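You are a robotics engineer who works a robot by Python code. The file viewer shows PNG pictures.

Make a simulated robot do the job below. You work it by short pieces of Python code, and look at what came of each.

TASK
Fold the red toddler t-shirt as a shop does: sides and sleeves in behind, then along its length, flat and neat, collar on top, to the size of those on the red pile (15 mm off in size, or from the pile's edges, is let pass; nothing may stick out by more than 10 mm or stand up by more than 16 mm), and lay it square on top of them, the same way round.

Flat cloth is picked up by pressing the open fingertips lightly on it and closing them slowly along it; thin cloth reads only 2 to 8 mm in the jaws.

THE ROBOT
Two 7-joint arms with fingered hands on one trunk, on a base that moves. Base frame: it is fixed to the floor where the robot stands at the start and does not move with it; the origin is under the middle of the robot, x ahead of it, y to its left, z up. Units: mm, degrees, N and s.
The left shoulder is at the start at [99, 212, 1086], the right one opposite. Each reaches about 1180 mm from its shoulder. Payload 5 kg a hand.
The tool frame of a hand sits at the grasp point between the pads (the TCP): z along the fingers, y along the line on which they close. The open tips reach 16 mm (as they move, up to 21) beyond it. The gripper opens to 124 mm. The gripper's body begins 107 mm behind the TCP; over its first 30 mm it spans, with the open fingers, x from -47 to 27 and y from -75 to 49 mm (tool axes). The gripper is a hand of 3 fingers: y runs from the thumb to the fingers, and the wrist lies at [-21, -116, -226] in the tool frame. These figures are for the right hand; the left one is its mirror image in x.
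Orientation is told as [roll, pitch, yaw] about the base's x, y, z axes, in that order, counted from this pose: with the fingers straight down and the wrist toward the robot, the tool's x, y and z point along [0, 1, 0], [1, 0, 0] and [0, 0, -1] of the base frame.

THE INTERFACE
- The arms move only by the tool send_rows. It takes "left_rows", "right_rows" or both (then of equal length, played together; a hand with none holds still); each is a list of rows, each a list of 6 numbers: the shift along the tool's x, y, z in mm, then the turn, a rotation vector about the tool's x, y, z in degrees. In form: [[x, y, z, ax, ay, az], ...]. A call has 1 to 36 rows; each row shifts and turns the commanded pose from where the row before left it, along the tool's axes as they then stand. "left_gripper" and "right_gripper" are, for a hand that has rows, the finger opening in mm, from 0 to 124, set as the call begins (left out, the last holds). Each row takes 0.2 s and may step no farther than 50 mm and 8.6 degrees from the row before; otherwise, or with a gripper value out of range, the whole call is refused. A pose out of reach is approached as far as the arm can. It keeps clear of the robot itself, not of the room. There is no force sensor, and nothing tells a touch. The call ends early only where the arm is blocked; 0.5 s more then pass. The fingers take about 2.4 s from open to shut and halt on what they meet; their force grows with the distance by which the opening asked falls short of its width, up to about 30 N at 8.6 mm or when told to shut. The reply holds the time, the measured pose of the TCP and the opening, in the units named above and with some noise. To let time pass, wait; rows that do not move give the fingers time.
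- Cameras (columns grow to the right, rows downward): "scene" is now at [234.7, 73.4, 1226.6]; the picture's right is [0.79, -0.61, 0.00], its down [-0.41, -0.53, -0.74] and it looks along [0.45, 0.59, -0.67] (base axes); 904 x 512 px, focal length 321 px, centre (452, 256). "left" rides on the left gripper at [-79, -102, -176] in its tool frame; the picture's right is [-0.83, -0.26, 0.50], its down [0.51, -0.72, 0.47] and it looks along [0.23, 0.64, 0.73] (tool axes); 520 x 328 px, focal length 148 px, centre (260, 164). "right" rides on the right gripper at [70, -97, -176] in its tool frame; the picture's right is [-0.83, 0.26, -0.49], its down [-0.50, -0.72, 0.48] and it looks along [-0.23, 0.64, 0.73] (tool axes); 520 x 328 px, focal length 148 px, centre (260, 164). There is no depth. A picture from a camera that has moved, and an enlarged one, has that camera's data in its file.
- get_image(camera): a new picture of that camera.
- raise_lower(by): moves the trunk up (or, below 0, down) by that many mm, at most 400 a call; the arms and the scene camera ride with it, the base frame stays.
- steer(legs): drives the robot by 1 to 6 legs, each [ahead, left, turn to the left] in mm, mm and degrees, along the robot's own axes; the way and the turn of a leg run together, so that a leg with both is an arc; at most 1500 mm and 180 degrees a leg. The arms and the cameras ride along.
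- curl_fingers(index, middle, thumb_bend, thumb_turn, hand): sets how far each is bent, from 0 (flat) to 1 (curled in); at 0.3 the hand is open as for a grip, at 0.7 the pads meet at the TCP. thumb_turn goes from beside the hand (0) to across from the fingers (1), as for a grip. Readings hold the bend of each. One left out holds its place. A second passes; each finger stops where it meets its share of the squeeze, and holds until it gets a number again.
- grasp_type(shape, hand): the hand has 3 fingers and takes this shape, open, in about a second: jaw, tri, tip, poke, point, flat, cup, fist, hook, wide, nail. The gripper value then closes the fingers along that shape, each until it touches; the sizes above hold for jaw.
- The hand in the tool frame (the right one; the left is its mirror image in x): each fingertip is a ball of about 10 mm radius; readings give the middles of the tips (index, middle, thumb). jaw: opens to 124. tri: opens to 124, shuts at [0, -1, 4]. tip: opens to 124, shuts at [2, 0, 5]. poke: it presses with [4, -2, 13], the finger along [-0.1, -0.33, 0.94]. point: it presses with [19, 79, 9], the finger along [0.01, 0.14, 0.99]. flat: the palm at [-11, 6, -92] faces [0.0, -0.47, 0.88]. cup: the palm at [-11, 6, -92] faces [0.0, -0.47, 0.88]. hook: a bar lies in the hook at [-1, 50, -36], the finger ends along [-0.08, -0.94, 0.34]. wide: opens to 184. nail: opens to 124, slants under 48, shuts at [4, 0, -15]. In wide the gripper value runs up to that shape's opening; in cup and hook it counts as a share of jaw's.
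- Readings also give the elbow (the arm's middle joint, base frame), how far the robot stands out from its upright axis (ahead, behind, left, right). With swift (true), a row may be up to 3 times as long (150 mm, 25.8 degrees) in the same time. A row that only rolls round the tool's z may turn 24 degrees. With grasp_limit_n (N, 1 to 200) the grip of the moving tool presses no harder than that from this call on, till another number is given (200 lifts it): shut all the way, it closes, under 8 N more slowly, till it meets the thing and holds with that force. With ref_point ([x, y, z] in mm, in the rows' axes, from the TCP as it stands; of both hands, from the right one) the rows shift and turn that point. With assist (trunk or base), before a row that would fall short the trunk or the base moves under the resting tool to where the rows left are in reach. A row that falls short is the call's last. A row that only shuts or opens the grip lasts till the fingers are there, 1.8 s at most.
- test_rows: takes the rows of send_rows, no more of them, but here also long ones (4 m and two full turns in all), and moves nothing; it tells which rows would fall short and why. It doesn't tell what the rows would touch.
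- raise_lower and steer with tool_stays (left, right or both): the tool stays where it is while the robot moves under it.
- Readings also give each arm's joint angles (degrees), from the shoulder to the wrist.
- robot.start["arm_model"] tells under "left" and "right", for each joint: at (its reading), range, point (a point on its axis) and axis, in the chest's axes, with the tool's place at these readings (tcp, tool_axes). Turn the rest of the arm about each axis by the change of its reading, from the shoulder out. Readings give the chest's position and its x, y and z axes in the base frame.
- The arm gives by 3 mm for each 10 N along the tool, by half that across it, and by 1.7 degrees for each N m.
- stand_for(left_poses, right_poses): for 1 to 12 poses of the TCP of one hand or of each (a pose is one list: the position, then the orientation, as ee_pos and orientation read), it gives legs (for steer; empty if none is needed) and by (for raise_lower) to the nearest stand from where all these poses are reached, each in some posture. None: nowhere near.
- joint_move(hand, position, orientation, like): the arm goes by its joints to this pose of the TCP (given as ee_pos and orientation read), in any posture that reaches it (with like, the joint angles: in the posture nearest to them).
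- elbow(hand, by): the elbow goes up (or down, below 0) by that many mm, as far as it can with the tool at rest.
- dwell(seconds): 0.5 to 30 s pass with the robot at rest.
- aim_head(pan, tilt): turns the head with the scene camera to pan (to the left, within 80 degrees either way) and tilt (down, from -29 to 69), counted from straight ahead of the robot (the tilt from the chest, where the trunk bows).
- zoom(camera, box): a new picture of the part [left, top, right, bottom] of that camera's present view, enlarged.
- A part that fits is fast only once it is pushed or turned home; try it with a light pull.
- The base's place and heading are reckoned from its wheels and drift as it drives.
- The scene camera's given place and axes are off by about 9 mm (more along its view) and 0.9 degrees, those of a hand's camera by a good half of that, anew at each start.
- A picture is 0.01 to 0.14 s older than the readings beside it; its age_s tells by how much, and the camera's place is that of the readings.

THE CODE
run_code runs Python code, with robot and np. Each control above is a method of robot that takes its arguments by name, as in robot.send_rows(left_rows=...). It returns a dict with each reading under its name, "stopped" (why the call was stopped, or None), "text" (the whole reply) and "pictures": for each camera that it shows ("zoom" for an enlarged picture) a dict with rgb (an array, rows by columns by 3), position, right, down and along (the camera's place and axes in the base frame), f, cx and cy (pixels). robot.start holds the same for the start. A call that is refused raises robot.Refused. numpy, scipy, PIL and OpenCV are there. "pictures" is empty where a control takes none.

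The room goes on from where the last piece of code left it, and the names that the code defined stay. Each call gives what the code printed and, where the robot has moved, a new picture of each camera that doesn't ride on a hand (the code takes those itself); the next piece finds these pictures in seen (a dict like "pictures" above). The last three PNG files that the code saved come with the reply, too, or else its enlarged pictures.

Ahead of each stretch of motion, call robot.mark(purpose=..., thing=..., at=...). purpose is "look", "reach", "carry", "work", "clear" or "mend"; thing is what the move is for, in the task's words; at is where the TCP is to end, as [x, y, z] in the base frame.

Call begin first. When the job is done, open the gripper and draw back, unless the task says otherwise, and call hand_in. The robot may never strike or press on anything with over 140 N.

Request:
begin()

```text
The code runs in /workdir/runs/start0.
time: 0.0
left_ee_pos: [514.0, 592.3, 1051.8]
left_orientation: [0.0, -0.2, 0.3]
left_width: 123.7
left_shape: jaw
left_bend: [0.3, 0.3, 0.3, 0.97]
left_fingertips: [[-8.2, 70.8, 4.3], [16.7, 71.9, 5.4], [-0.5, -72.4, 2.2]]
left_joint angles: [28.5, 70.4, 52.3, 118.2, 80.2, -101.5, 12.6]
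left_elbow: [103.0, 671.8, 951.1]
right_ee_pos: [595.3, 68.6, 1004.6]
right_orientation: [0.0, -0.1, 0.4]
right_width: 123.7
right_shape: jaw
right_bend: [0.3, 0.3, 0.3, 0.97]
right_fingertips: [[9.2, 71.1, 4.8], [-15.6, 71.4, 5.1], [0.5, -71.9, 1.8]]
right_joint angles: [122.2, 21.9, -65.8, 126.2, 60.8, -115.1, 89.0]
right_elbow: [555.1, -360.1, 1069.9]
trunk travel left (down, up): [-275.0, 288.0]
robot x, y, heading: [-2.9, -1.6, 0.3]
stands out: [690.0, 300.0, 750.0, 440.0]
chest position: [82.7, -0.0, 1098.0]
chest axes: [[0.8074, 0.0, -0.59], [0.0, 1.0, 0.0], [0.59, 0.0, 0.8074]]
head pan, tilt: [52.2, 42.3]
at 0 s; pictures: scene
```

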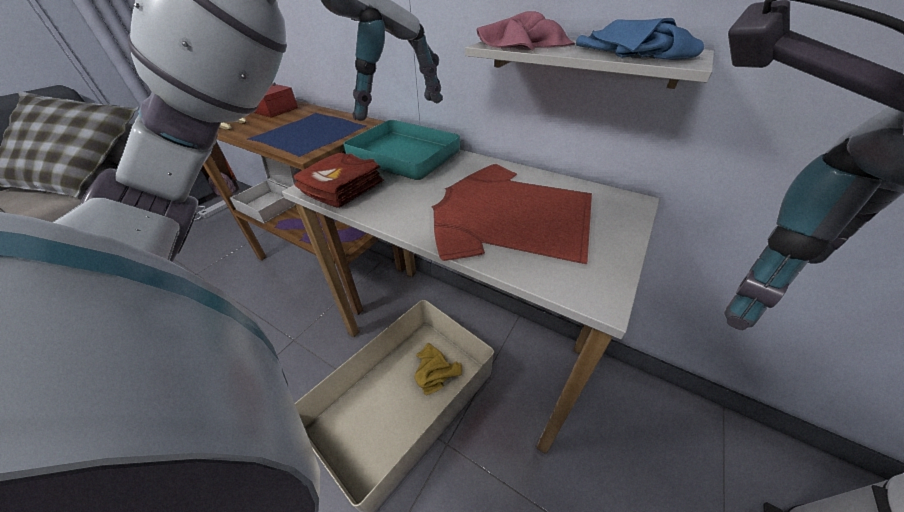

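```python
import json
print(robot.start.keys())
print({k:v for k,v in robot.start.items() if k not in ('pictures','text')})
z1=robot.zoom(camera='scene',box=[400,140,680,300])
z2=robot.zoom(camera='scene',box=[270,120,420,220])
print({k:v for k,v in z1['pictures']['zoom'].items() if k!='rgb'}, z1['pictures']['zoom']['rgb'].shape)
print({k:v for k,v in robot.start['pictures']['scene'].items() if k!='rgb'})
```

```text
dict_keys(['stopped', 'text', 'time', 'left_ee_pos', 'left_orientation', 'left_width', 'left_shape', 'left_bend', 'left_fingertips', 'left_joint angles', 'left_elbow', 'right_ee_pos', 'right_orientation', 'right_width', 'right_shape', 'right_bend', 'right_fingertips', 'right_joint angles', 'right_elbow', 'trunk travel left (down, up)', 'robot x, y, heading', 'stands out', 'chest position', 'chest axes', 'head pan, tilt', 'pictures', 'arm_model'])
{'stopped': None, 'time': 0.0, 'left_ee_pos': [514.0, 592.3, 1051.8], 'left_orientation': [0.0, -0.2, 0.3], 'left_width': 123.7, 'left_shape': 'jaw', 'left_bend': [0.3, 0.3, 0.3, 0.97], 'left_fingertips': [[-8.2, 70.8, 4.3], [16.7, 71.9, 5.4], [-0.5, -72.4, 2.2]], 'left_joint angles': [28.5, 70.4, 52.3, 118.2, 80.2, -101.5, 12.6], 'left_elbow': [103.0, 671.8, 951.1], 'right_ee_pos': [595.3, 68.6, 1004.6], 'right_orientation': [0.0, -0.1, 0.4], 'right_width': 123.7, 'right_shape': 'jaw', 'right_bend': [0.3, 0.3, 0.3, 0.97], 'right_fingertips': [[9.2, 71.1, 4.8], [-15.6, 71.4, 5.1], [0.5, -71.9, 1.8]], 'right_joint angles': [122.2, 21.9, -65.8, 126.2, 60.8, -115.1, 89.0], 'right_elbow': [555.1, -360.1, 1069.9], 'trunk travel left (down, up)': [-275.0, 288.0], 'robot x, y, heading': [-2.9, -1.6, 0.3], 'stands out': [690.0, 300.0, 750.0, 440.0], 'chest position': [82.7, -0.0, 1098.0], 'chest axes': [[0.8074, 0.0, -0.59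], [0.0, 1.0, 0.0], [0.59, 0.0, 0.8074]], 'head pan, tilt': [52.2, 42.3], 'arm_model': {'left': {'at': [28.55, 70.37, 52.34, 118.19, 80.25, -101.49, 12.63], 'range': [[-66.0, 170.0], [-23.0, 147.0], [-147.0, 147.0], [2.0, 144.0], [-164.0, 164.0], [-115.0, 115.0], [-172.0, 172.0]], 'point': [[20.0, 127.9, 0.0], [20.0, 211.7, 0.0], [43.0, 346.9, -42.4], [103.3, 671.9, -107.2], [123.2, 676.5, 37.2], [148.1, 613.2, 329.7], [200.8, 613.4, 314.0]], 'axis': [[0.0, -1.0, 0.0], [0.8784, 0.0, 0.4779], [-0.1606, -0.9419, 0.2951], [0.9704, -0.2053, -0.1272], [-0.0831, 0.2105, -0.974], [-0.0591, -0.9768, -0.2061], [-0.9583, -0.0023, 0.2858]], 'slides': [False, False, False, False, False, False, False], 'tcp': [375.2, 592.3, 217.0], 'tool_axes': [[-0.0035, 1.0, -0.0036], [0.8049, 0.005, 0.5933], [0.5933, -0.0008, -0.8049]]}, 'right': {'at': [122.22, 21.92, -65.81, 126.21, 60.78, -115.13, 89.01], 'range': [[-66.0, 170.0], [-23.0, 147.0], [-147.0, 147.0], [2.0, 144.0], [-164.0, 164.0], [-115.0, 115.0], [-172.0, 172.0]], 'point': [[20.0, -128.0, 0.0], [20.0, -211.7, 0.0], [132.6, -265.3, 71.0], [398.0, -359.9, 255.6], [364.6, -225.1, 300.1], [242.2, 46.1, 340.3], [294.9, 46.4, 324.5]], 'axis': [[0.0, -1.0, 0.0], [0.5332, 0.0, -0.846], [0.7848, -0.3733, 0.4947], [-0.6158, -0.3801, 0.6902], [-0.4075, 0.9033, 0.1339], [0.288, -0.0121, 0.9576], [0.9576, 0.0046, -0.288]], 'slides': [False, False, False, False, False, False, False], 'tcp': [468.8, 68.4, 226.9], 'tool_axes': [[-0.0059, 1.0, -0.0036], [0.8063, 0.0069, 0.5915], [0.5915, 0.0005, -0.8063]]}}}
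{'position': array([ 234.7,   73.4, 1226.6]), 'right': array([ 0.7906, -0.6123,  0.    ]), 'down': array([-0.4117, -0.5316, -0.7402]), 'along': array([ 0.4532,  0.5852, -0.6724]), 'f': 1026.4, 'cx': 170.4, 'cy': 371.2, 'age_s': 0.024} (512, 904, 3)
{'position': array([ 234.7,   73.4, 1226.6]), 'right': array([ 0.7906, -0.6123,  0.    ]), 'down': array([-0.4117, -0.5316, -0.7402]), 'along': array([ 0.4532,  0.5852, -0.6724]), 'f': 320.7, 'cx': 452.0, 'cy': 256.0, 'age_s': 0.024}
at 0 s; pictures: 002_zoom.png, 003_zoom.png
```

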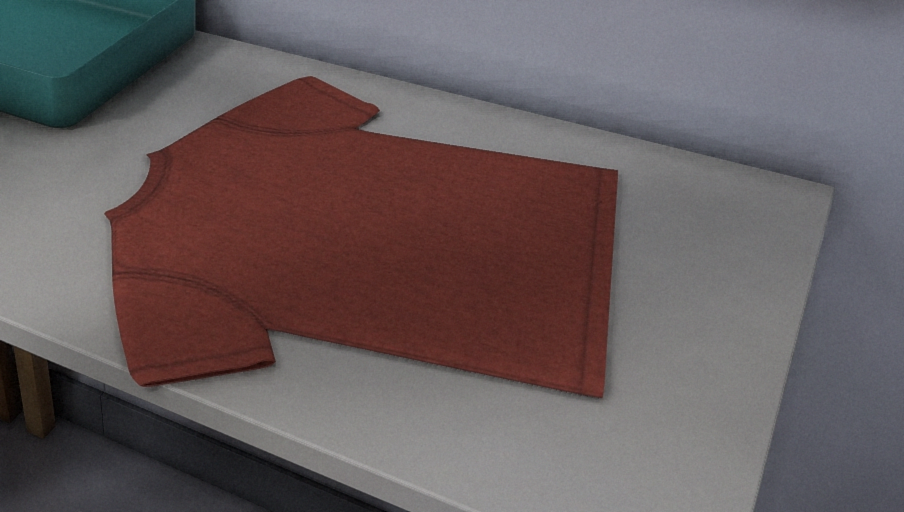

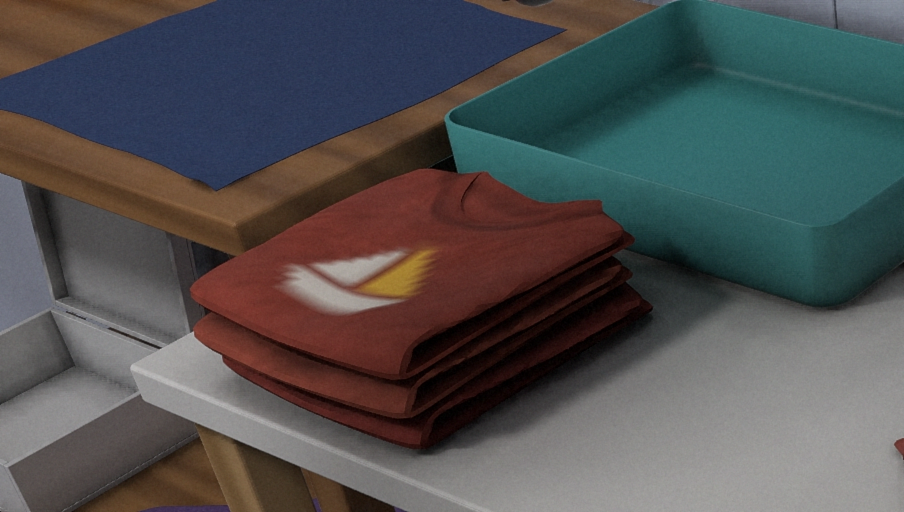

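```python
from PIL import Image
import cv2
def save(p,name,scale=1):
    im=Image.fromarray(p['rgb'])
    if scale!=1: im=im.resize((int(im.width*scale),int(im.height*scale)),Image.LANCZOS)
    im.save(name)
def ray(p,u,v):
    d=np.array(p['along'])+np.array(p['right'])*(u-p['cx'])/p['f']+np.array(p['down'])*(v-p['cy'])/p['f']
    return np.array(p['position'],float),d/np.linalg.norm(d)
def onz(p,u,v,z):
    o,d=ray(p,u,v); return o+d*(z-o[2])/d[2]
def proj(p,X):
    X=np.array(X,float)-np.array(p['position'])
    a=X@np.array(p['along'])
    return np.stack([p['cx']+p['f']*(X@np.array(p['right']))/a,p['cy']+p['f']*(X@np.array(p['down']))/a],-1)
def tri(obs):
    A=np.zeros((3,3));b=np.zeros(3)
    for p,u,v in obs:
        o,d=ray(p,u,v);M=np.eye(3)-np.outer(d,d);A+=M;b+=M@o
    X=np.linalg.solve(A,b)
    return X,[float(np.linalg.norm(np.cross(X-ray(p,u,v)[0],ray(p,u,v)[1]))) for p,u,v in obs]
np.set_printoptions(precision=1,suppress=True)
S0=robot.start['pictures']['scene']
Z1=z1['pictures']['zoom'];Z2=z2['pictures']['zoom']
L0=robot.get_image(camera='left')['pictures']['left']
R0=robot.get_image(camera='right')['pictures']['right']
save(L0,'L0.png',2);save(R0,'R0.png',2)
print({k:v for k,v in L0.items() if k!='rgb'})
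print({k:v for k,v in R0.items() if k!='rgb'})
for nm,uv in dict(leg1=(542,451),leg2=(354,335),b1=(364,511)).items(): print(nm,onz(S0,*uv,0))
for z in (650,700,750):
    print(z,[onz(S0,*uv,z) for uv in [(622,333),(658,197),(283,192)]])
```

```text
{'position': array([ 412.5,  512.9, 1227.8]), 'right': array([-0.3, -0.8, -0.5]), 'down': array([-0.7,  0.5, -0.5]), 'along': array([ 0.6,  0.2, -0.7]), 'f': 148.3, 'cx': 260.0, 'cy': 164.0, 'age_s': 0.044}
{'position': array([ 497.2,  138.1, 1180.1]), 'right': array([ 0.3, -0.8,  0.5]), 'down': array([-0.7, -0.5, -0.5]), 'along': array([ 0.6, -0.2, -0.7]), 'f': 148.3, 'cx': 260.0, 'cy': 164.0, 'age_s': 0.042}
leg1 [698.8 171.9   0. ]
leg2 [392.8 993.8   0. ]
b1 [146.1 394.9   0. ]
650 [array([759.3, 163.6, 650. ]), array([1349.5,  384.9,  650. ]), array([ 365.2, 1187.7,  650. ])]
700 [array([713.8, 155.8, 700. ]), array([1252.9,  357.9,  700. ]), array([ 353.9, 1091.1,  700. ])]
750 [array([668.3, 148. , 750. ]), array([1156.2,  330.9,  750. ]), array([342.6, 994.4, 750. ])]
at 0 s; pictures: L0.png, R0.png
```

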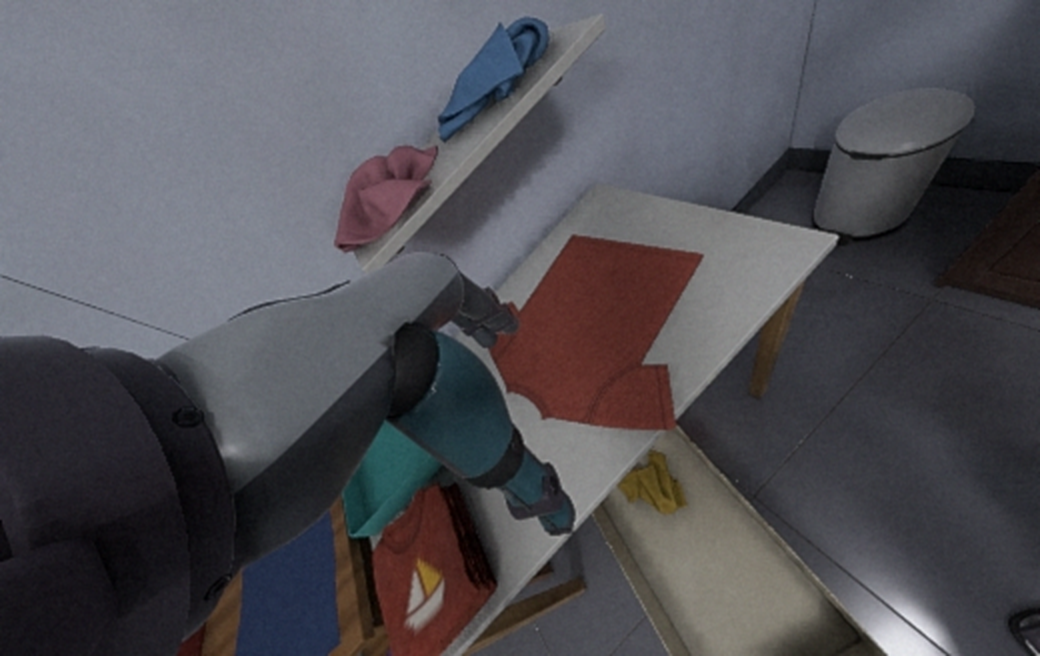

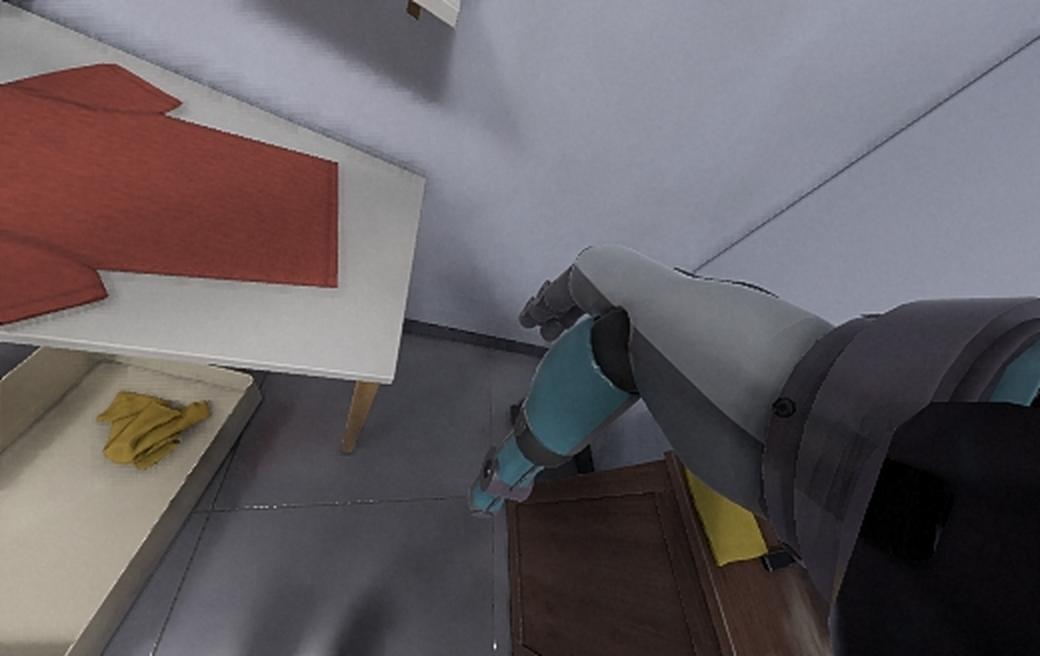

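```python
print(tri([(Z1,603,398),(L0,703/2,254/2),(R0,337/2,287/2)]))
print(tri([(Z1,618,170),(L0,572/2,236/2),(R0,338/2,162/2)]))
print(tri([(S0,624,332),(L0,838/2,235/2),(R0,393/2,378/2)]))
print(tri([(Z1,833,186),(L0,597/2,184/2),(R0,425/2,177/2)]))
print(tri([(Z1,275,364),(L0,667/2,365/2),(R0,107/2,296/2)]))
print(tri([(Z1,268,329),(L0,641/2,365/2),(R0,98/2,270/2)]))
print('shelf',tri([(S0,712,78),(L0,603/2,25/2),(R0,456/2,25/2)]))
z3=robot.zoom(camera='scene',box=[260,280,560,512])
z4=robot.zoom(camera='scene',box=[430,0,760,190])
```

```text
(array([765.4, 297.2, 744.1]), [9.997140705016974, 3.6533251714280737, 7.076540683535351])
(array([1010.7,  460.1,  747.2]), [15.406877656169348, 6.134841665819609, 9.761486749359145])
(array([676.1, 154.1, 739.5]), [7.67737615378378, 3.0943350656330098, 5.001216057860262])
(array([1132.9,  334.6,  746.2]), [17.173990473692292, 5.979531889480484, 11.397323807462358])
(array([615.7, 457.3, 742.8]), [7.815844292928304, 4.290561482566322, 4.477717282907388])
(array([637.5, 490. , 740.4]), [8.965466718572955, 5.1644984146479835, 5.084316548768675])
shelf (array([ 961.5,  294.9, 1069. ]), [16.590825346069305, 2.9680447503301313, 13.913680245104503])
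at 0 s; pictures: 006_zoom.png, 007_zoom.png
```

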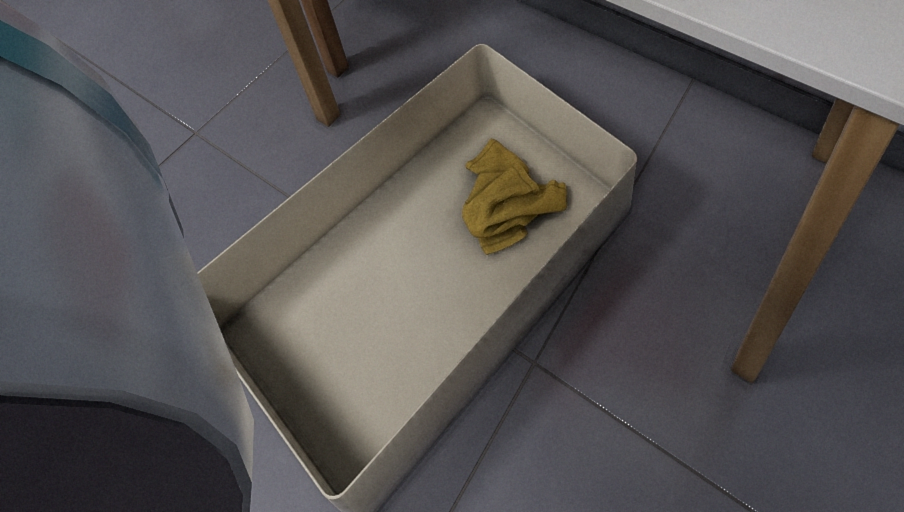

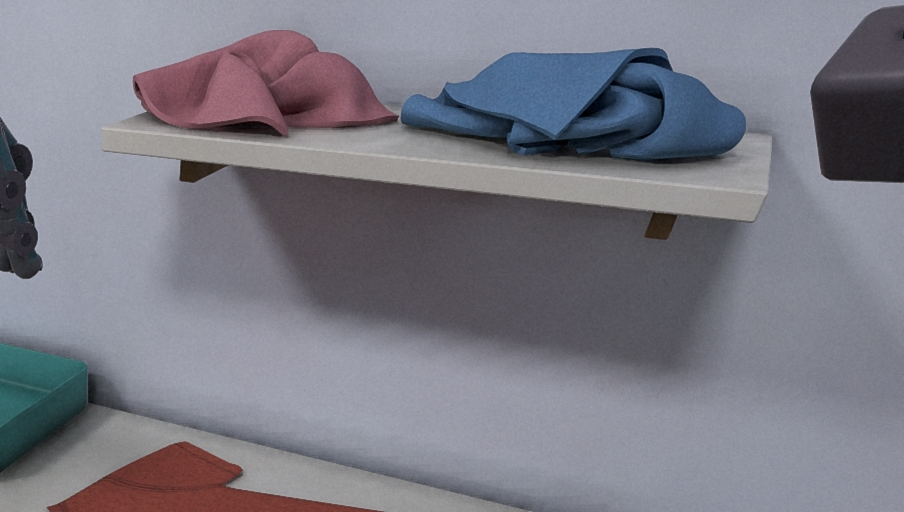

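```python
def ortho(p,z,org,ex,ey,w,h,s=1.0,grid=50,name=None):
    # image: columns along ex, rows along -ey ; org = top-left
    org=np.array(org,float);ex=np.array(ex,float);ey=np.array(ey,float)
    uu,vv=np.meshgrid(np.arange(int(w*s))/s,np.arange(int(h*s))/s)
    P=org[None,None,:2]+uu[...,None]*ex[None,None,:2]-vv[...,None]*ey[None,None,:2]
    P=np.concatenate([P,np.full(P.shape[:2]+(1,),z)],-1)
    q=proj(p,P).astype(np.float32)
    im=cv2.remap(p['rgb'],q[...,0],q[...,1],cv2.INTER_CUBIC)
    return im
im=ortho(S0,742,[1300,1200],[0,-1],[1,0],1200,1100,0.8)
Image.fromarray(im).save('o.png')
for nm,uv in dict(nr=(624,332),fr=(658,197),nl=(283,191)).items(): print(nm,onz(S0,*uv,742))
Z3=z3['pictures']['zoom'];Z4=z4['pictures']['zoom']
print('basket')
print(tri([(Z3,637,155),(R0,252/2,374/2)]))
for z in (130,160,190):
    print(z,[onz(Z3,*uv,z) for uv in [(637,155),(483,44),(335,499),(197,273)]])
print(onz(Z3,630,208,0))
print('shelf',[onz(Z4,*uv,1075) for uv in [(768,191),(102,127),(772,135)]])
print('shirt',[onz(Z1,*uv,744) for uv in [(603,398),(618,170),(358,128),(380,110),(310,77),(217,119),(148,154),(105,214),(113,274),(140,385),(275,364),(268,329)]])
print('pile',[onz(Z2,*uv,742) for uv in [(425,449),(652,310),(225,362)]])
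```

```text
nr [680.3 148.2 742. ]
fr [1171.7  335.2  742. ]
nl [ 346.  1015.6  742. ]
basket
(array([719.8, 470.8, 235.5]), [8.08648521378229, 8.08648521378236])
130 [array([771.1, 503.6, 130. ]), array([699.3, 875.1, 130. ]), array([145.1, 382.3, 130. ]), array([ 99.6, 767.2, 130. ])]
160 [array([756.4, 491.8, 160. ]), array([686.6, 853.1, 160. ]), array([147.5, 373.9, 160. ]), array([103.3, 748.3, 160. ])]
190 [array([741.8, 480.1, 190. ]), array([673.9, 831.2, 190. ]), array([150. , 365.4, 190. ]), array([107. , 729.3, 190. ])]
[749.4 482.6   0. ]
shelf [array([1058.7,  317.8, 1075. ]), array([ 835. ,  795.4, 1075. ]), array([1282.4,  401.6, 1075. ])]
shirt [array([775.9, 291.9, 744. ]), array([1038.9,  460. ,  744. ]), array([909.8, 655.3, 744. ]), array([952. , 667.1, 744. ]), array([946.4, 759.5, 744. ]), array([815.4, 750.3, 744. ]), array([724.1, 738.7, 744. ]), array([636.9, 682.6, 744. ]), array([593.6, 610.1, 744. ]), array([534.8, 495.1, 744. ]), array([622.9, 454.2, 744. ]), array([644.6, 486. , 744. ])]
pile [array([440.7, 833.3, 742. ]), array([606.8, 890.3, 742. ]), array([387. , 985.8, 742. ])]
at 0 s; pictures: o.png
```

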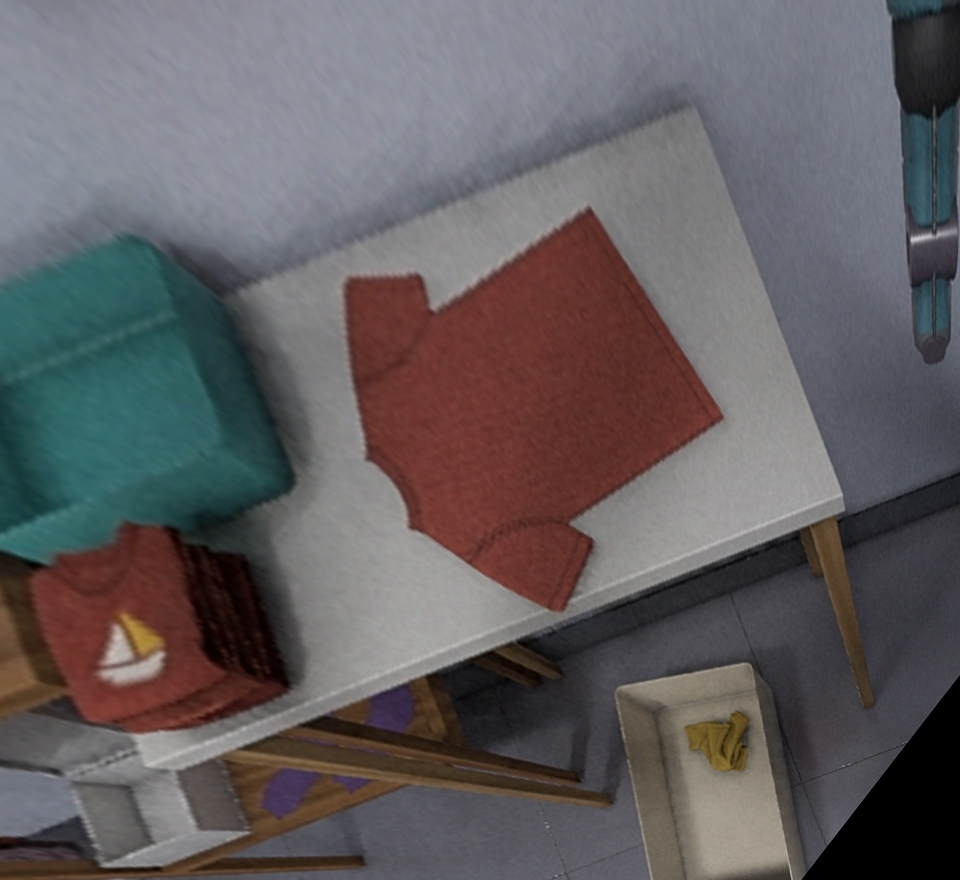

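```python
robot.mark(purpose='look',thing='floor between the base, the basket and the table',at=[514,592,1052])
r=robot.aim_head(pan=15,tilt=66)
print(r['text'])
S1=r['pictures']['scene'] if r['pictures'] else robot.get_image(camera='scene')['pictures']['scene']
```

```text
time: 1.4
left_ee_pos: [514.0, 592.3, 1051.9]
left_orientation: [-0.1, -0.2, 0.3]
left_width: 123.7
left_shape: jaw
left_bend: [0.3, 0.3, 0.3, 0.97]
left_fingertips: [[-8.2, 70.8, 4.3], [16.7, 71.9, 5.4], [-0.5, -72.4, 2.2]]
left_joint angles: [28.6, 70.4, 52.3, 118.2, 80.3, -101.5, 12.6]
left_elbow: [103.0, 671.8, 951.1]
right_ee_pos: [595.3, 68.6, 1004.6]
right_orientation: [0.0, -0.1, 0.4]
right_width: 123.7
right_shape: jaw
right_bend: [0.3, 0.3, 0.3, 0.97]
right_fingertips: [[9.2, 71.1, 4.8], [-15.6, 71.4, 5.1], [0.5, -71.9, 1.8]]
right_joint angles: [122.2, 21.9, -65.8, 126.2, 60.8, -115.1, 89.0]
right_elbow: [555.1, -360.1, 1069.9]
trunk travel left (down, up): [-275.0, 288.0]
robot x, y, heading: [-2.9, -1.6, 0.3]
stands out: [690.0, 300.0, 750.0, 440.0]
chest position: [82.7, -0.0, 1098.0]
chest axes: [[0.8074, 0.0, -0.59], [0.0, 1.0, 0.0], [0.59, 0.0, 0.8074]]
head pan, tilt: [15.1, 66.0]
at 1 s; pictures: scene
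```

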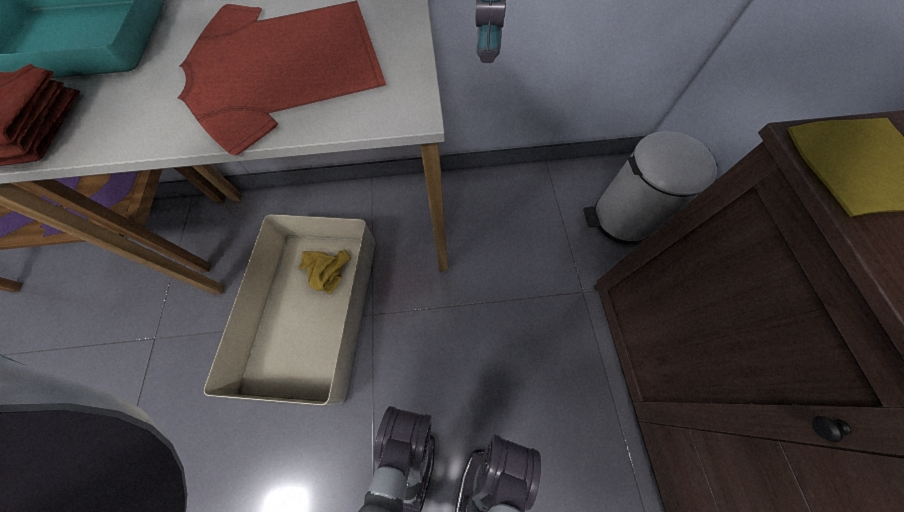

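```python
S1=seen['scene']
print({k:v for k,v in S1.items() if k!='rgb'})
im=ortho(S1,0,[1500,1200],[0,-1],[1,0],2200,1900,0.45)
for x in range(-400,1501,200):
    r_=int((1500-x)*0.45); cv2.line(im,(0,r_),(im.shape[1],r_),(255,255,0),1); cv2.putText(im,str(x),(2,r_-2),0,0.4,(255,255,0))
for y in range(-1000,1201,200):
    c=int((1200-y)*0.45); cv2.line(im,(c,0),(c,im.shape[0]),(255,255,0),1); cv2.putText(im,str(y),(c+2,12),0,0.4,(255,255,0))
Image.fromarray(im).save('o.png')
for nm,uv in dict(leg=(444,271),cab=(596,288),cab2=(665,511),bk1=(372,268),bk2=(343,403),bin=(590,225),wall=(550,161)).items(): print(nm,onz(S1,*uv,0))
print('basket rim',tri([(Z3,637,155),(R0,252/2,374/2),(S1,366,221)]),tri([(Z3,335,499),(S1,327,404)]))
print('hem',tri([(Z1,603,398),(L0,703/2,254/2),(R0,337/2,287/2),(S1,385,85)]))
for nm,uv in dict(nr=(444,134),hemn=(385,85),hemf=(358,2)).items(): print(nm,onz(S1,*uv,742))
print('cab top',[onz(S1,760,131,z) for z in (700,800,900)])
```

```text
{'position': array([ 240.2,   16.8, 1193.5]), 'right': array([ 0.3, -1. ,  0. ]), 'down': array([-0.9, -0.2, -0.4]), 'along': array([ 0.4,  0.1, -0.9]), 'f': 320.7, 'cx': 452.0, 'cy': 256.0, 'age_s': 0.048}
leg [680.9 168.5   0. ]
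cab [ 766.6 -423.     0. ]
cab2 [ 108.3 -682.5    0. ]
bk1 [618.3 450.5   0. ]
bk2 [131.  369.3   0. ]
bin [1044.6 -374.8    0. ]
wall [1342.8 -162.3    0. ]
basket rim (array([734.4, 483.5, 184.4]), [9.486542027469588, 13.997772658081644, 13.433522026127193]) (array([138.7, 371.7, 154.5]), [9.122638380092008, 9.122638380091995])
hem (array([765.3, 297.4, 743.2]), [10.598682678365435, 3.00217084282095, 6.601917908957479, 2.0580643869787623])
nr [669.2 147.7 742. ]
hemn [763.7 297.9 742. ]
hemf [1014.1  456.7  742. ]
cab top [array([ 884.2, -459.5,  700. ]), array([ 753.7, -363. ,  800. ]), array([ 623.2, -266.5,  900. ])]
at 1 s; pictures: o.png
```

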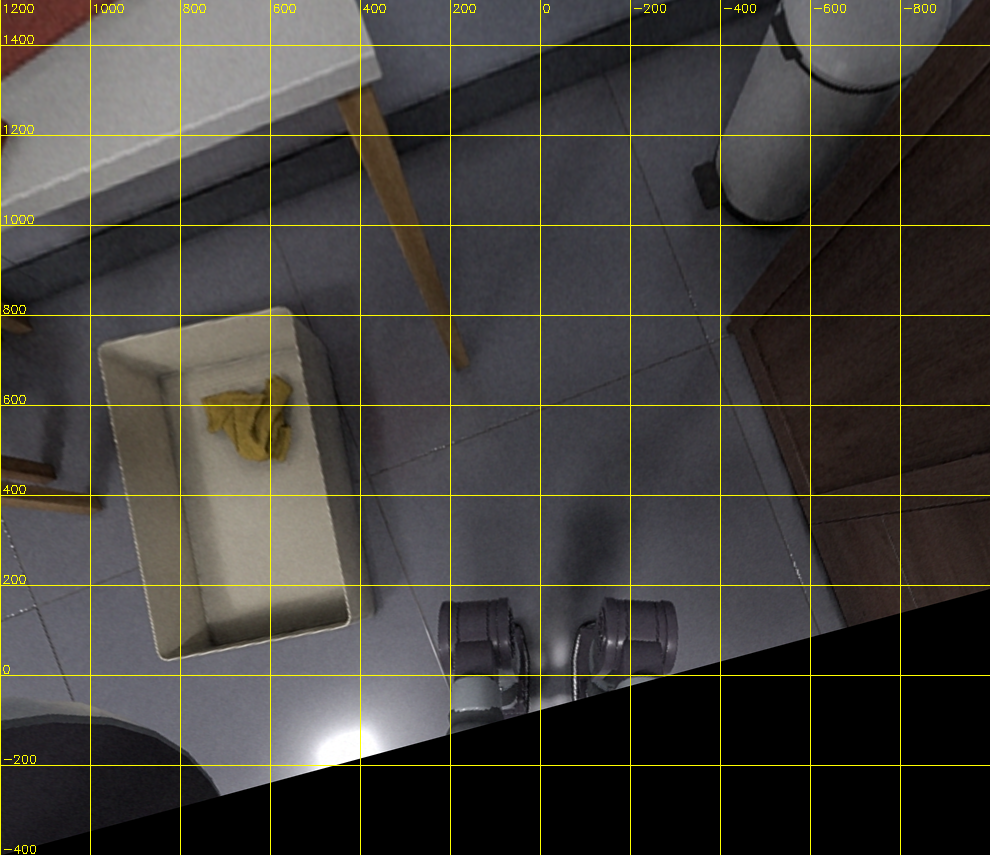

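```python
def zm(cam,box):
    return robot.zoom(camera=cam,box=[int(b) for b in box])['pictures']['zoom']
La=zm('left',[150,0,380,145])
Ra=zm('right',[0,0,240,151])
Lb=zm('left',[230,80,430,226])
for p in (La,Ra,Lb): print(p['rgb'].shape,p['f'],p['cx'],p['cy'])
```

```text
(328, 520, 3) 335.2 248.7 370.8
(328, 520, 3) 321.2 563.3 355.3
(328, 520, 3) 333.1 102.7 188.7
at 1 s; pictures: 011_zoom.png, 012_zoom.png, 013_zoom.png
```

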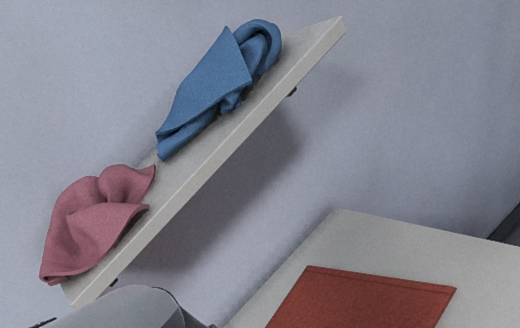

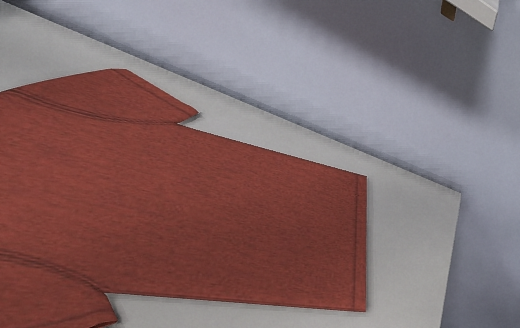

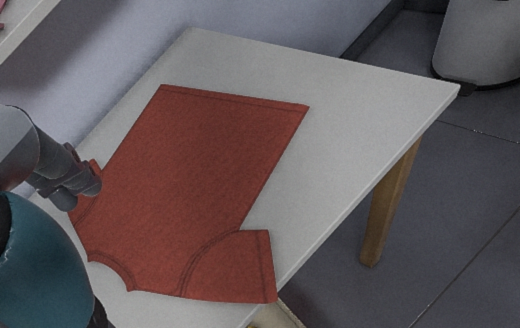

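```python
from scipy.optimize import least_squares
from scipy.spatial.transform import Rotation as Rot
for p in (S0,S1,Z1,Z2,Z3,Z4): p['cam']='scene'
for p in (L0,La,Lb): p['cam']='left'
for p in (R0,Ra): p['cam']='right'
CAL={'scene':np.zeros(6),'left':np.zeros(6),'right':np.zeros(6)}
def cor(p,cal=None):
    c=(cal or CAL)[p['cam']]
    R=np.stack([p['right'],p['down'],p['along']],1).astype(float)
    U,_,Vt=np.linalg.svd(R);R=U@Vt
    R2=R@Rot.from_rotvec(np.radians(c[3:])).as_matrix()
    q=dict(p);q['position']=np.array(p['position'])+R@c[:3];q['right'],q['down'],q['along']=R2.T
    return q
OBS={
'hemN':[(Z1,603,398),(Lb,310,106),(Ra,367,311),(S1,385,85)],
'hemF':[(Z1,618,170),(Lb,161,84),(Ra,367,176),(S1,358,2)],
'tabNR':[(S0,624,332),(Lb,461,85),(R0,196.5,189),(S1,444,134)],
'tabFR':[(Z1,833,186),(Lb,191,27),(Ra,461,193)],
'pitN':[(Z1,268,329),(Lb,238,230),(Ra,105,293),(S1,269,113)],
'slNlow':[(Z1,275,364),(Lb,269,230),(Ra,119,322),(S1,278,123)],
'slNtip':[(Z1,140,385),(Lb,276,303),(S1,235,154)],
'colN':[(Z1,105,214),(Lb,128,291),(S1,178,97)],
'colF':[(Z1,148,154),(Lb,88,260),(S1,179,66)],
'pitF':[(Z1,358,128),(Ra,177,123),(S1,256,20)],
'shR_b':[(Z4,754,221),(La,346,31),(Ra,492,30)],
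'shR_t':[(Z4,768,191),(La,341,16)],
'shL_t':[(Z4,102,127),(La,71,304)],
'leg':[(S0,542,453),(S1,444,271),(Lb,367,267),(R0,173.5,227)],
'bkt':[(Z3,637,155),(R0,126,187),(S1,366,221)],
}
flat={'hemN':3,'hemF':3,'tabNR':0,'tabFR':0,'pitN':3,'slNlow':3,'slNtip':3,'colN':3,'colF':3,'pitF':3}
def BA(OBS,flat,fixed={},zfix={'leg':0},verbose=True):
    names=list(OBS)
    X0=np.concatenate([np.zeros(18),[742]]+[tri(OBS[n])[0] if len(OBS[n])>1 else fixed[n][0] for n in names])
    def res(x):
        cal={'scene':x[0:6],'left':x[6:12],'right':x[12:18]}
        out=[x[0:3]/np.array([5,5,8]),x[3:6]/0.6,x[6:9]/4,x[9:12]/0.5,x[12:15]/4,x[15:18]/0.5]
        cc={}
        for i,n in enumerate(names):
            P=x[19+3*i:22+3*i]
            for p,u,v in OBS[n]:
                if id(p) not in cc: cc[id(p)]=cor(p,cal)
                sig=max(1.0,p['f']*0.002)
                out.append((proj(cc[id(p)],P)-[u,v])/sig)
            if n in flat: out.append([(P[2]-x[18]-flat[n])/1.5])
            if n in zfix: out.append([(P[2]-zfix[n])/3])
            if n in fixed: out.append((P-fixed[n][0])/fixed[n][1])
        return np.concatenate(out)
    s=least_squares(res,X0,loss='soft_l1',f_scale=2)
    x=s.x
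    cal={'scene':x[0:6],'left':x[6:12],'right':x[12:18]}
    pts={n:x[19+3*i:22+3*i] for i,n in enumerate(names)}
    if verbose:
        print('cost',s.cost,'table',x[18], 'sd',np.sqrt(np.diag(np.linalg.inv(s.jac.T@s.jac)))[18]);print({k:np.round(v,2).tolist() for k,v in cal.items()})
        for n in names: print(n,pts[n],[np.round(proj(cor(p,cal),pts[n])-[u,v],1).tolist() for p,u,v in OBS[n]])
    return cal,pts,x[18]
CAL,PT,ZT=BA(OBS,flat)
na=(PT['tabFR']-PT['tabNR'])[:2];print(np.linalg.norm(na),np.degrees(np.arctan2(na[1],na[0])));na/=np.linalg.norm(na);nb=np.array([-na[1],na[0]])
for n in PT: print(n,round(PT[n][:2]@na),round(PT[n][:2]@nb),round(PT[n][2]))
```

```text
cost 32.27845474096458 table 750.3748284826675 sd 4.030230726916672
{'scene': [-0.53, -1.44, 7.3, -0.14, -1.13, 0.46], 'left': [1.13, -0.49, -2.8, -0.19, 0.62, -0.2], 'right': [0.82, 3.6, -13.18, -0.29, 0.11, 0.66]}
hemN [748.9 297.7 753.2] [[1.2, -0.8], [-0.1, 0.7], [-0.8, 0.8], [1.0, -1.0]]
hemF [993.6 457.8 753. ] [[0.7, 1.1], [-0.0, -0.0], [-0.0, 0.6], [-1.2, -1.3]]
tabNR [660.2 157.3 749.9] [[1.5, 0.3], [0.2, 1.2], [0.2, 0.7], [-1.1, -2.2]]
tabFR [1110.6  333.6  751. ] [[0.2, 1.8], [-1.3, -0.7], [-0.4, 0.6]]
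pitN [623.9 487.7 752.4] [[-0.9, -0.6], [0.8, -0.3], [0.2, -0.3], [-0.6, -0.0]]
slNlow [603.2 454.7 753.7] [[1.3, -0.5], [-0.4, 0.0], [-0.3, 0.1], [0.6, 0.6]]
slNtip [517.9 497.1 752.8] [[-1.4, -0.7], [0.2, -1.6], [-0.6, 1.0]]
colN [616.7 678.4 753.9] [[1.2, -0.9], [-0.3, 0.4], [0.2, 0.8]]
colF [698.8 731.  754. ] [[1.0, 0.2], [-0.4, 1.2], [0.7, -0.3]]
pitF [872.9 649.8 753.8] [[-2.0, -0.2], [0.2, -0.3], [0.8, 0.3]]
shR_b [ 941.2  296.3 1066.2] [[-0.2, 0.2], [0.5, 0.6], [0.6, -0.6]]
shR_t [ 944.5  297.3 1082.1] [[-0.1, 0.4], [-0.1, -0.2]]
shL_t [ 765.   729.5 1084. ] [[-0.9, 1.4], [-0.3, -0.7]]
leg [672.4 193.3  -1.7] [[-1.2, -1.1], [-0.0, 0.3], [1.7, -1.0], [-0.1, -1.4]]
bkt [735.1 509.6 156.8] [[-0.1, 0.6], [1.0, 0.1], [-1.2, -0.4]]
483.7239665132188 21.373193601210925
hemN 806 4 753
hemF 1092 64 753
tabNR 672 -94 750
tabFR 1156 -94 751
pitN 759 227 752
slNlow 727 204 754
slNtip 663 274 753
colN 822 407 754
colF 917 426 754
pitF 1050 287 754
shR_b 984 -67 1066
shR_t 988 -67 1082
shL_t 978 401 1084
leg 697 -65 -2
bkt 870 207 157
at 1 s; pictures: none, as the robot has not moved
```

```python
RB=np.array([[0,1,0],[1,0,0],[0,0,-1]],float).T
def Rm(rpy): return Rot.from_euler('xyz',rpy,degrees=True).as_matrix()@RB
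def rpy(R): return Rot.from_matrix(R@RB.T).as_euler('xyz',degrees=True)
CMD={};ST={}
def upd(r):
    ST.update({k:v for k,v in r.items() if k not in('pictures','text')}); return r
def sync(h=None):
    for k in ([h] if h else ['left','right']): CMD[k]=(np.array(ST[k+'_ee_pos'],float),Rm(ST[k+'_orientation']))
def show():
    for h in ('left','right'):
        print(h,ST[h+'_ee_pos'],ST[h+'_orientation'],'w',ST[h+'_width'],'err',np.array(ST[h+'_ee_pos'])-CMD[h][0],'q',ST[h+'_joint angles'],'elb',ST[h+'_elbow'],'tips',ST[h+'_fingertips'])
    print('t',ST['time'],'stopped',ST['stopped'],'base',ST['robot x, y, heading'],'chest',ST['chest position'])
def torows(h,poses,start=None):
    p,R=start or CMD[h];rows=[]
    for q,Q in poses:
        rows.append([float(x) for x in np.r_[R.T@(np.array(q)-p),np.degrees(Rot.from_matrix(R.T@Q).as_rotvec())]]);p,R=np.array(q,float),Q
    return rows
def slerp(A,B,t): return A@Rot.from_rotvec(Rot.from_matrix(A.T@B).as_rotvec()*t).as_matrix()
def ease(t): return t*t*(3-2*t)*0.6+0.4*t
def line(a,b,n,e=True):
    return [(a[0]+(np.array(b[0])-a[0])*s,slerp(a[1],b[1],s)) for s in [(ease(k/n) if e else k/n) for k in range(1,n+1)]]
def nrows(a,b,v=35,w=6):
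    return max(1,int(np.ceil(max(np.linalg.norm(np.array(b[0])-a[0])/v,np.degrees(Rot.from_matrix(a[1].T@b[1]).magnitude())/w))))
def play(L=None,R=None,gl=None,gr=None,test=False,**kw):
    a={}
    if L is not None: a['left_rows']=torows('left',L)
    if R is not None: a['right_rows']=torows('right',R)
    if test:
        t=robot.test_rows(**a);print(t['text']);return t
    if gl is not None: a['left_gripper']=gl
    if gr is not None: a['right_gripper']=gr
    r=upd(robot.send_rows(**a,**kw))
    if L is not None: CMD['left']=(np.array(L[-1][0],float),L[-1][1])
    if R is not None: CMD['right']=(np.array(R[-1][0],float),R[-1][1])
    if r['stopped']: print('STOPPED',r['stopped'],r['text'][:600])
    return r
robot.mark(purpose='reach',thing='red toddler t-shirt',at=[480,-170,950])
r=upd(robot.raise_lower(by=150,tool_stays='both'));sync();show();print(r['text'][-420:])
tgt=(np.array([480,-170,950.]),Rm([0,0,0]))
P=line(CMD['right'],tgt,nrows(CMD['right'],tgt))
play(R=P,test=True)
```

```text
left [513.7, 592.5, 1051.1] [0.0, -0.1, 0.3] w 123.7 err [0. 0. 0.] q [18.2, 57.4, 44.3, 120.8, 67.5, -94.8, 6.5] elb [58.9, 628.0, 990.9] tips [[-8.2, 70.8, 4.3], [16.7, 71.9, 5.4], [-0.5, -72.4, 2.2]]
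right [595.5, 68.4, 1004.2] [0.1, 0.0, 0.4] w 123.7 err [0. 0. 0.] q [106.8, 25.9, -78.9, 126.4, 47.6, -103.8, 90.3] elb [513.0, -389.2, 1149.0] tips [[9.2, 71.1, 4.8], [-15.6, 71.4, 5.1], [0.5, -71.9, 1.8]]
t 4.3 stopped None base [-2.9, -1.6, 0.3] chest [56.5, 0.1, 1237.9]
1, 4.8], [-15.6, 71.4, 5.1], [0.5, -71.9, 1.8]]
right_joint angles: [106.8, 25.9, -78.9, 126.4, 47.6, -103.8, 90.3]
right_elbow: [513.0, -389.2, 1149.0]
trunk travel left (down, up): [-425.0, 138.0]
robot x, y, heading: [-2.9, -1.6, 0.3]
stands out: [690.0, 260.0, 710.0, 470.0]
chest position: [56.5, 0.1, 1237.9]
chest axes: [[0.8828, 0.0, -0.4698], [0.0, 1.0, 0.0], [0.4698, 0.0, 0.8828]]
head pan, tilt: [15.1, 66.0]
right hand would fall short: row 5, 6, 7, 8 (row 5: joint 4 at its end (1 is at the shoulder); short by 12.0 mm and 0.0 degrees; the last pose is in reach with the trunk moved by 100.0 mm; with assist the robot looks for a place from which the rows are in reach)
right fingertips at the last pose, as now bent (base frame): [[551.0, -161.0, 947.0], [552.0, -186.0, 946.0], [408.0, -170.0, 948.0]]
at 4 s; pictures: scene
```

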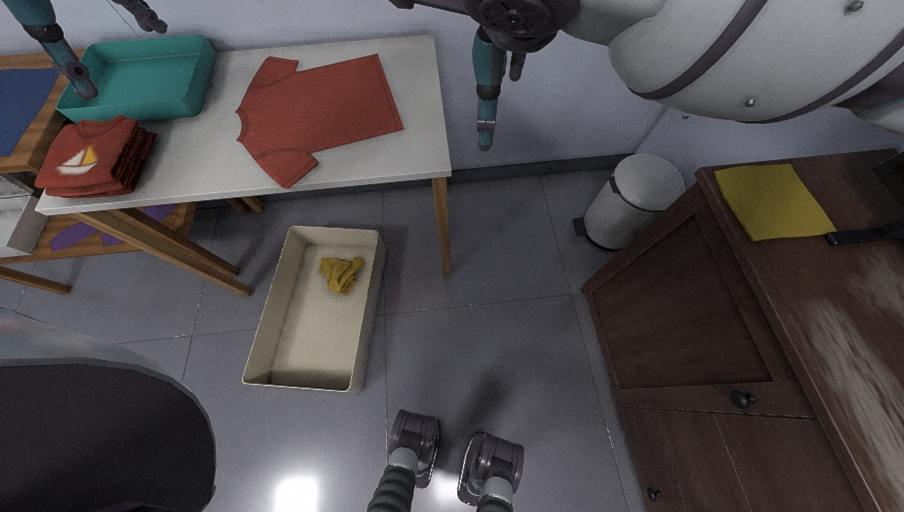

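```python
S2=seen['scene'];S2['cam']='scene'
print(S2['position'])
c1,c2=cor(S1),cor(S2)
for a,b in [((388,407),(400,409)),((432,417),(440,419)),((495,434),(484,432)),((539,451),(523,447))]:
    print(tri([(c1,*a),(c2,*b)]), onz(c2,*b,60))
for uv in [(375,241),(358,391),(244,382),(291,228)]: print('basket rim',onz(c2,*uv,157))
print('basket floor',onz(c2,383,262,0),onz(c2,362,388,0))
f=zm('scene',[340,380,560,512])
```

```text
[ 201.8   16.8 1346.1]
(array([158.5, 171.1, 368.4]), [23.212238414667496, 23.21223841466753]) [113.1 216.4  60. ]
(array([197.6,  37.9, 857.7]), [24.136300107393204, 24.13630010739318]) [119.9  67.8  60. ]
(array([204.2, -13.1, 942.8]), [24.761415406728258, 24.761415406728293]) [121.2 -92.5  60. ]
(array([ 175.1, -129.8,  573.1]), [25.460795595894663, 25.460795595894663]) [ 112.  -231.8   60. ]
basket rim [688.8 505.1 157. ]
basket rim [135.2 358.5 157. ]
basket rim [ 58.4 754.9 157. ]
basket rim [657.  874.4 157. ]
basket floor [661.6 496.3   0. ] [140.  392.6   0. ]
at 4 s; pictures: 017_zoom.png
```

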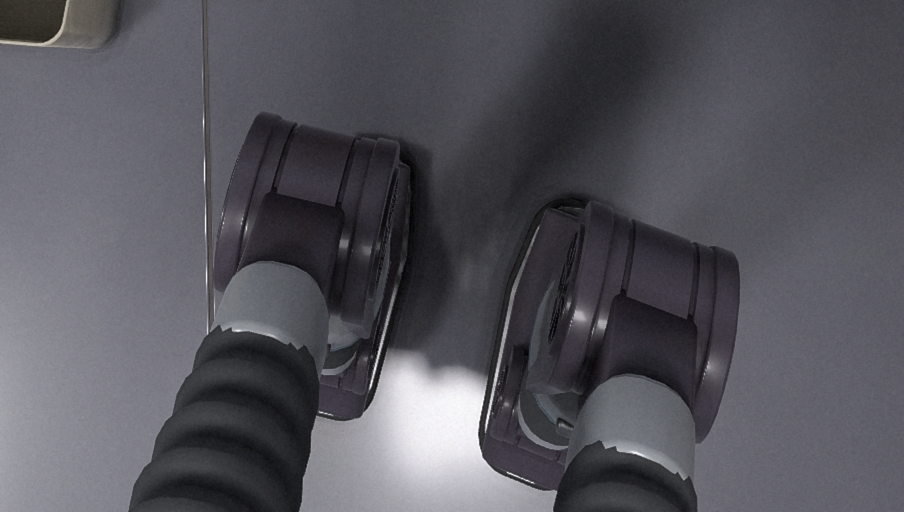

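```python
AM=robot.start['arm_model']
def fk(h,q,chest=None):
    m=AM[h];T=np.eye(4);pts=[]
    for i in range(7):
        a=np.array(m['axis'][i]);p=np.array(m['point'][i])
        pts.append(T[:3,:3]@p+T[:3,3])
        R=Rot.from_rotvec(a/np.linalg.norm(a)*np.radians(q[i]-m['at'][i])).as_matrix()
        Ti=np.eye(4);Ti[:3,:3]=R;Ti[:3,3]=p-R@p;T=T@Ti
    tcp=T[:3,:3]@np.array(m['tcp'])+T[:3,3];Rt=T[:3,:3]@np.array(m['tool_axes']).T
    cp,cR=chest or (np.array(ST['chest position']),np.array(ST['chest axes']).T)
    return cp+cR@tcp,cR@Rt,np.array([cp+cR@p for p in pts])
for h in ('left','right'):
    p,R,pts=fk(h,ST[h+'_joint angles']);print(p,rpy(R),pts[3],pts[5])
def ik(h,p,R,chest=None,q0=None):
    lo,hi=np.array(AM[h]['range']).T
    q0=np.clip(np.array(q0 if q0 is not None else ST[h+'_joint angles'],float),lo+1,hi-1)
    def res(q):
        a,B,_=fk(h,q,chest)
        m=np.maximum(0,15-np.minimum(q-lo,hi-q))
        return np.r_[a-p,np.degrees(Rot.from_matrix(B.T@R).as_rotvec())*4,(q-q0)*0.01,m*0.05]
    s=least_squares(res,q0,bounds=(lo,hi))
    return s.x,np.linalg.norm(s.fun[:6]),np.min(np.minimum(s.x-lo,hi-s.x))
def chest_at(x,y,hd,loc=(59.4,0,1238),pitch=28):
    Rz=Rot.from_euler('z',hd,degrees=True).as_matrix()
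    return np.array([x,y,0])+Rz@np.array(loc),Rz@Rot.from_euler('y',pitch,degrees=True).as_matrix()
poses=[('right',[749,298,755],[0,0,34]),('right',[870,380,765],[0,25,34]),('right',[993,458,755],[0,0,34]),('right',[870,380,765],[0,-30,34]),
('left',[525,500,755],[0,0,34]),('left',[650,580,880],[0,10,34]),('left',[790,680,765],[0,25,34]),('left',[910,745,755],[0,0,34]),('left',[650,565,770],[0,-30,34]),
('left',[660,700,760],[0,0,-56]),('left',[770,540,760],[0,0,-56]),('left',[410,890,830],[0,0,21]),('left',[560,940,1030],[0,0,21]),('right',[440,840,830],[0,0,50])]
for st in [(250,80,36),(200,70,38),(280,90,45)]:
    print(st)
    for h,p,o in poses:
        ch=chest_at(*st)
        q,e,m=ik(h,np.array(p),Rm(o),ch);print(' ',h,p,o,np.round(q),round(e,1),round(m),fk(h,q,ch)[2][3].round())
```

```text
[ 514.1  592.8 1051.5] [-0.  -0.2  0.4] [ 59.1 628.4 990.9] [ 397.4  613.5 1276.7]
[ 595.2   68.1 1003.7] [ 0.1 -0.   0.4] [ 512.7 -388.9 1148.5] [ 479.5   45.5 1229.1]
(250, 80, 36)
  right [749, 298, 755] [0, 0, 34] [ 87.  52. -96. 134.  18. -82.  93.] 0.0 10 [ 869. -170. 1060.]
  right [870, 380, 765] [0, 25, 34] [ 92.  42. -81. 103.  58. -80.  63.] 0.0 35 [ 886.  -83. 1066.]
  right [993, 458, 755] [0, 0, 34] [ 94.  39. -87.  94.  36. -63.  70.] 0.0 50 [ 891.  -57. 1073.]
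  right [870, 380, 765] [0, -30, 34] [  89.   48. -103.  122.  -16.  -78.  104.] 0.0 22 [ 874. -137. 1054.]
  left [525, 500, 755] [0, 0, 34] [ 13.  22. -12. 142.   5. -86.  23.] 0.0 2 [ 24. 388. 787.]
  left [650, 580, 880] [0, 10, 34] [  56.   36.  -29.  127.   34. -105.   42.] 0.0 10 [206. 639. 893.]
  left [790, 680, 765] [0, 25, 34] [  65.   15.  -22.   84.   23. -101.   18.] 0.0 14 [369. 568. 877.]
  left [910, 745, 755] [0, 0, 34] [ 65.   8. -15.  75.   9. -73.  11.] 0.0 31 [410. 524. 869.]
  left [650, 565, 770] [0, -30, 34] [ 12.  -0.  -4. 130.  -2. -47.   1.] 0.0 14 [111. 237. 759.]
  left [660, 700, 760] [0, 0, -56] [  55.   29.  -12.   89.   70. -101.  -71.] 0.0 14 [237. 607. 866.]
  left [770, 540, 760] [0, 0, -56] [ 56.  16. -20.  93.  60. -98. -60.] 0.0 17 [321. 537. 835.]
  left [410, 890, 830] [0, 0, 21] [ 23.  48.  21. 107.  61. -76. -16.] 0.0 37 [-22. 592. 915.]
  left [560, 940, 1030] [0, 0, 21] [ 64.  45.   3.  95.  54. -96.  -9.] 0.0 19 [172. 706. 978.]
  right [440, 840, 830] [0, 0, 50] [ 95. -23. -90.  68.  31. -82.  80.] 2.6 0 [ 626.  363. 1065.]
(200, 70, 38)
  right [749, 298, 755] [0, 0, 34] [ 88.  56. -94. 130.  21. -77.  90.] 0.0 14 [ 825. -186. 1077.]
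  right [870, 380, 765] [0, 25, 34] [ 92.  44. -79.  97.  60. -78.  58.] 0.0 37 [ 843.  -82. 1071.]
  right [993, 458, 755] [0, 0, 34] [ 95.  40. -86.  88.  39. -59.  65.] 0.0 56 [ 847.  -52. 1079.]
  right [870, 380, 765] [0, -30, 34] [  89.   51. -100.  118.  -14.  -72.  103.] 0.0 26 [ 830. -150. 1064.]
  left [525, 500, 755] [0, 0, 34] [ 22.  19. -17. 136.   4. -89.  22.] 0.0 8 [ 31. 392. 772.]
  left [650, 580, 880] [0, 10, 34] [  61.   29.  -32.  119.   30. -105.   38.] 0.0 10 [205. 612. 886.]
  left [790, 680, 765] [0, 25, 34] [ 70.   8. -21.  72.  18. -98.  14.] 0.0 17 [372. 537. 900.]
  left [910, 745, 755] [0, 0, 34] [ 72.   2. -16.  62.   7. -67.  10.] 0.0 25 [407. 510. 908.]
  left [650, 565, 770] [0, -30, 34] [ 19.  -1.  -8. 124.  -6. -48.   4.] 0.0 20 [105. 252. 751.]
  left [660, 700, 760] [0, 0, -56] [  62.   23.  -15.   80.   66. -101.  -74.] 0.0 14 [241. 593. 878.]
  left [770, 540, 760] [0, 0, -56] [ 62.  10. -22.  83.  57. -97. -63.] 0.0 18 [320. 518. 855.]
  left [410, 890, 830] [0, 0, 21] [ 35.  45.  11. 103.  56. -78. -15.] 0.0 37 [-22. 600. 901.]
  left [560, 940, 1030] [0, 0, 21] [ 72.  38.  -2.  89.  48. -96. -12.] 0.0 19 [179. 693. 982.]
  right [440, 840, 830] [0, 0, 50] [ 99. -19. -91.  67.  35. -79.  79.] 0.0 4 [ 604.  355. 1083.]
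(280, 90, 45)
  right [749, 298, 755] [0, 0, 34] [ 84.  61. -98. 141.  13. -86. 100.] 0.0 3 [ 921. -133. 1076.]
  right [870, 380, 765] [0, 25, 34] [ 90.  55. -82. 112.  58. -78.  71.] 0.0 32 [ 938.  -75. 1091.]
  right [993, 458, 755] [0, 0, 34] [ 92.  52. -87. 104.  33. -65.  77.] 0.0 40 [ 941.  -52. 1090.]
  right [870, 380, 765] [0, -30, 34] [  87.   57. -105.  128.  -19.  -85.  108.] 0.0 16 [ 926. -103. 1069.]
  left [525, 500, 755] [0, 0, 34] [ 16.  20. -19. 141.   4. -87.  18.] 0.0 3 [ 35. 357. 777.]
  left [650, 580, 880] [0, 10, 34] [  61.   30.  -37.  126.   33. -106.   40.] 0.0 9 [209. 628. 885.]
  left [790, 680, 765] [0, 25, 34] [  66.    8.  -28.   83.   21. -102.   16.] 0.0 13 [373. 558. 875.]
  left [910, 745, 755] [0, 0, 34] [ 65.   1. -20.  74.   7. -73.   9.] 0.0 24 [415. 513. 869.]
  left [650, 565, 770] [0, -30, 34] [ 12.   0. -11. 130.  -1. -47.  -2.] 0.0 14 [121. 222. 759.]
  left [660, 700, 760] [0, 0, -56] [  59.   23.  -20.   88.   69. -101.  -72.] 0.0 14 [239. 602. 865.]
  left [770, 540, 760] [0, 0, -56] [ 58.   9. -27.  93.  58. -99. -61.] 0.0 16 [326. 524. 832.]
  left [410, 890, 830] [0, 0, 21] [ 34.  44.  10. 106.  58. -79. -18.] 0.0 36 [ -3. 582. 894.]
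  left [560, 940, 1030] [0, 0, 21] [ 71.  36.  -3.  95.  51. -98. -12.] 0.0 17 [192. 696. 967.]
  right [440, 840, 830] [0, 0, 50] [ 98. -15. -91.  76.  34. -87.  87.] 0.0 8 [ 676.  407. 1075.]
at 4 s; pictures: none, as the robot has not moved
```

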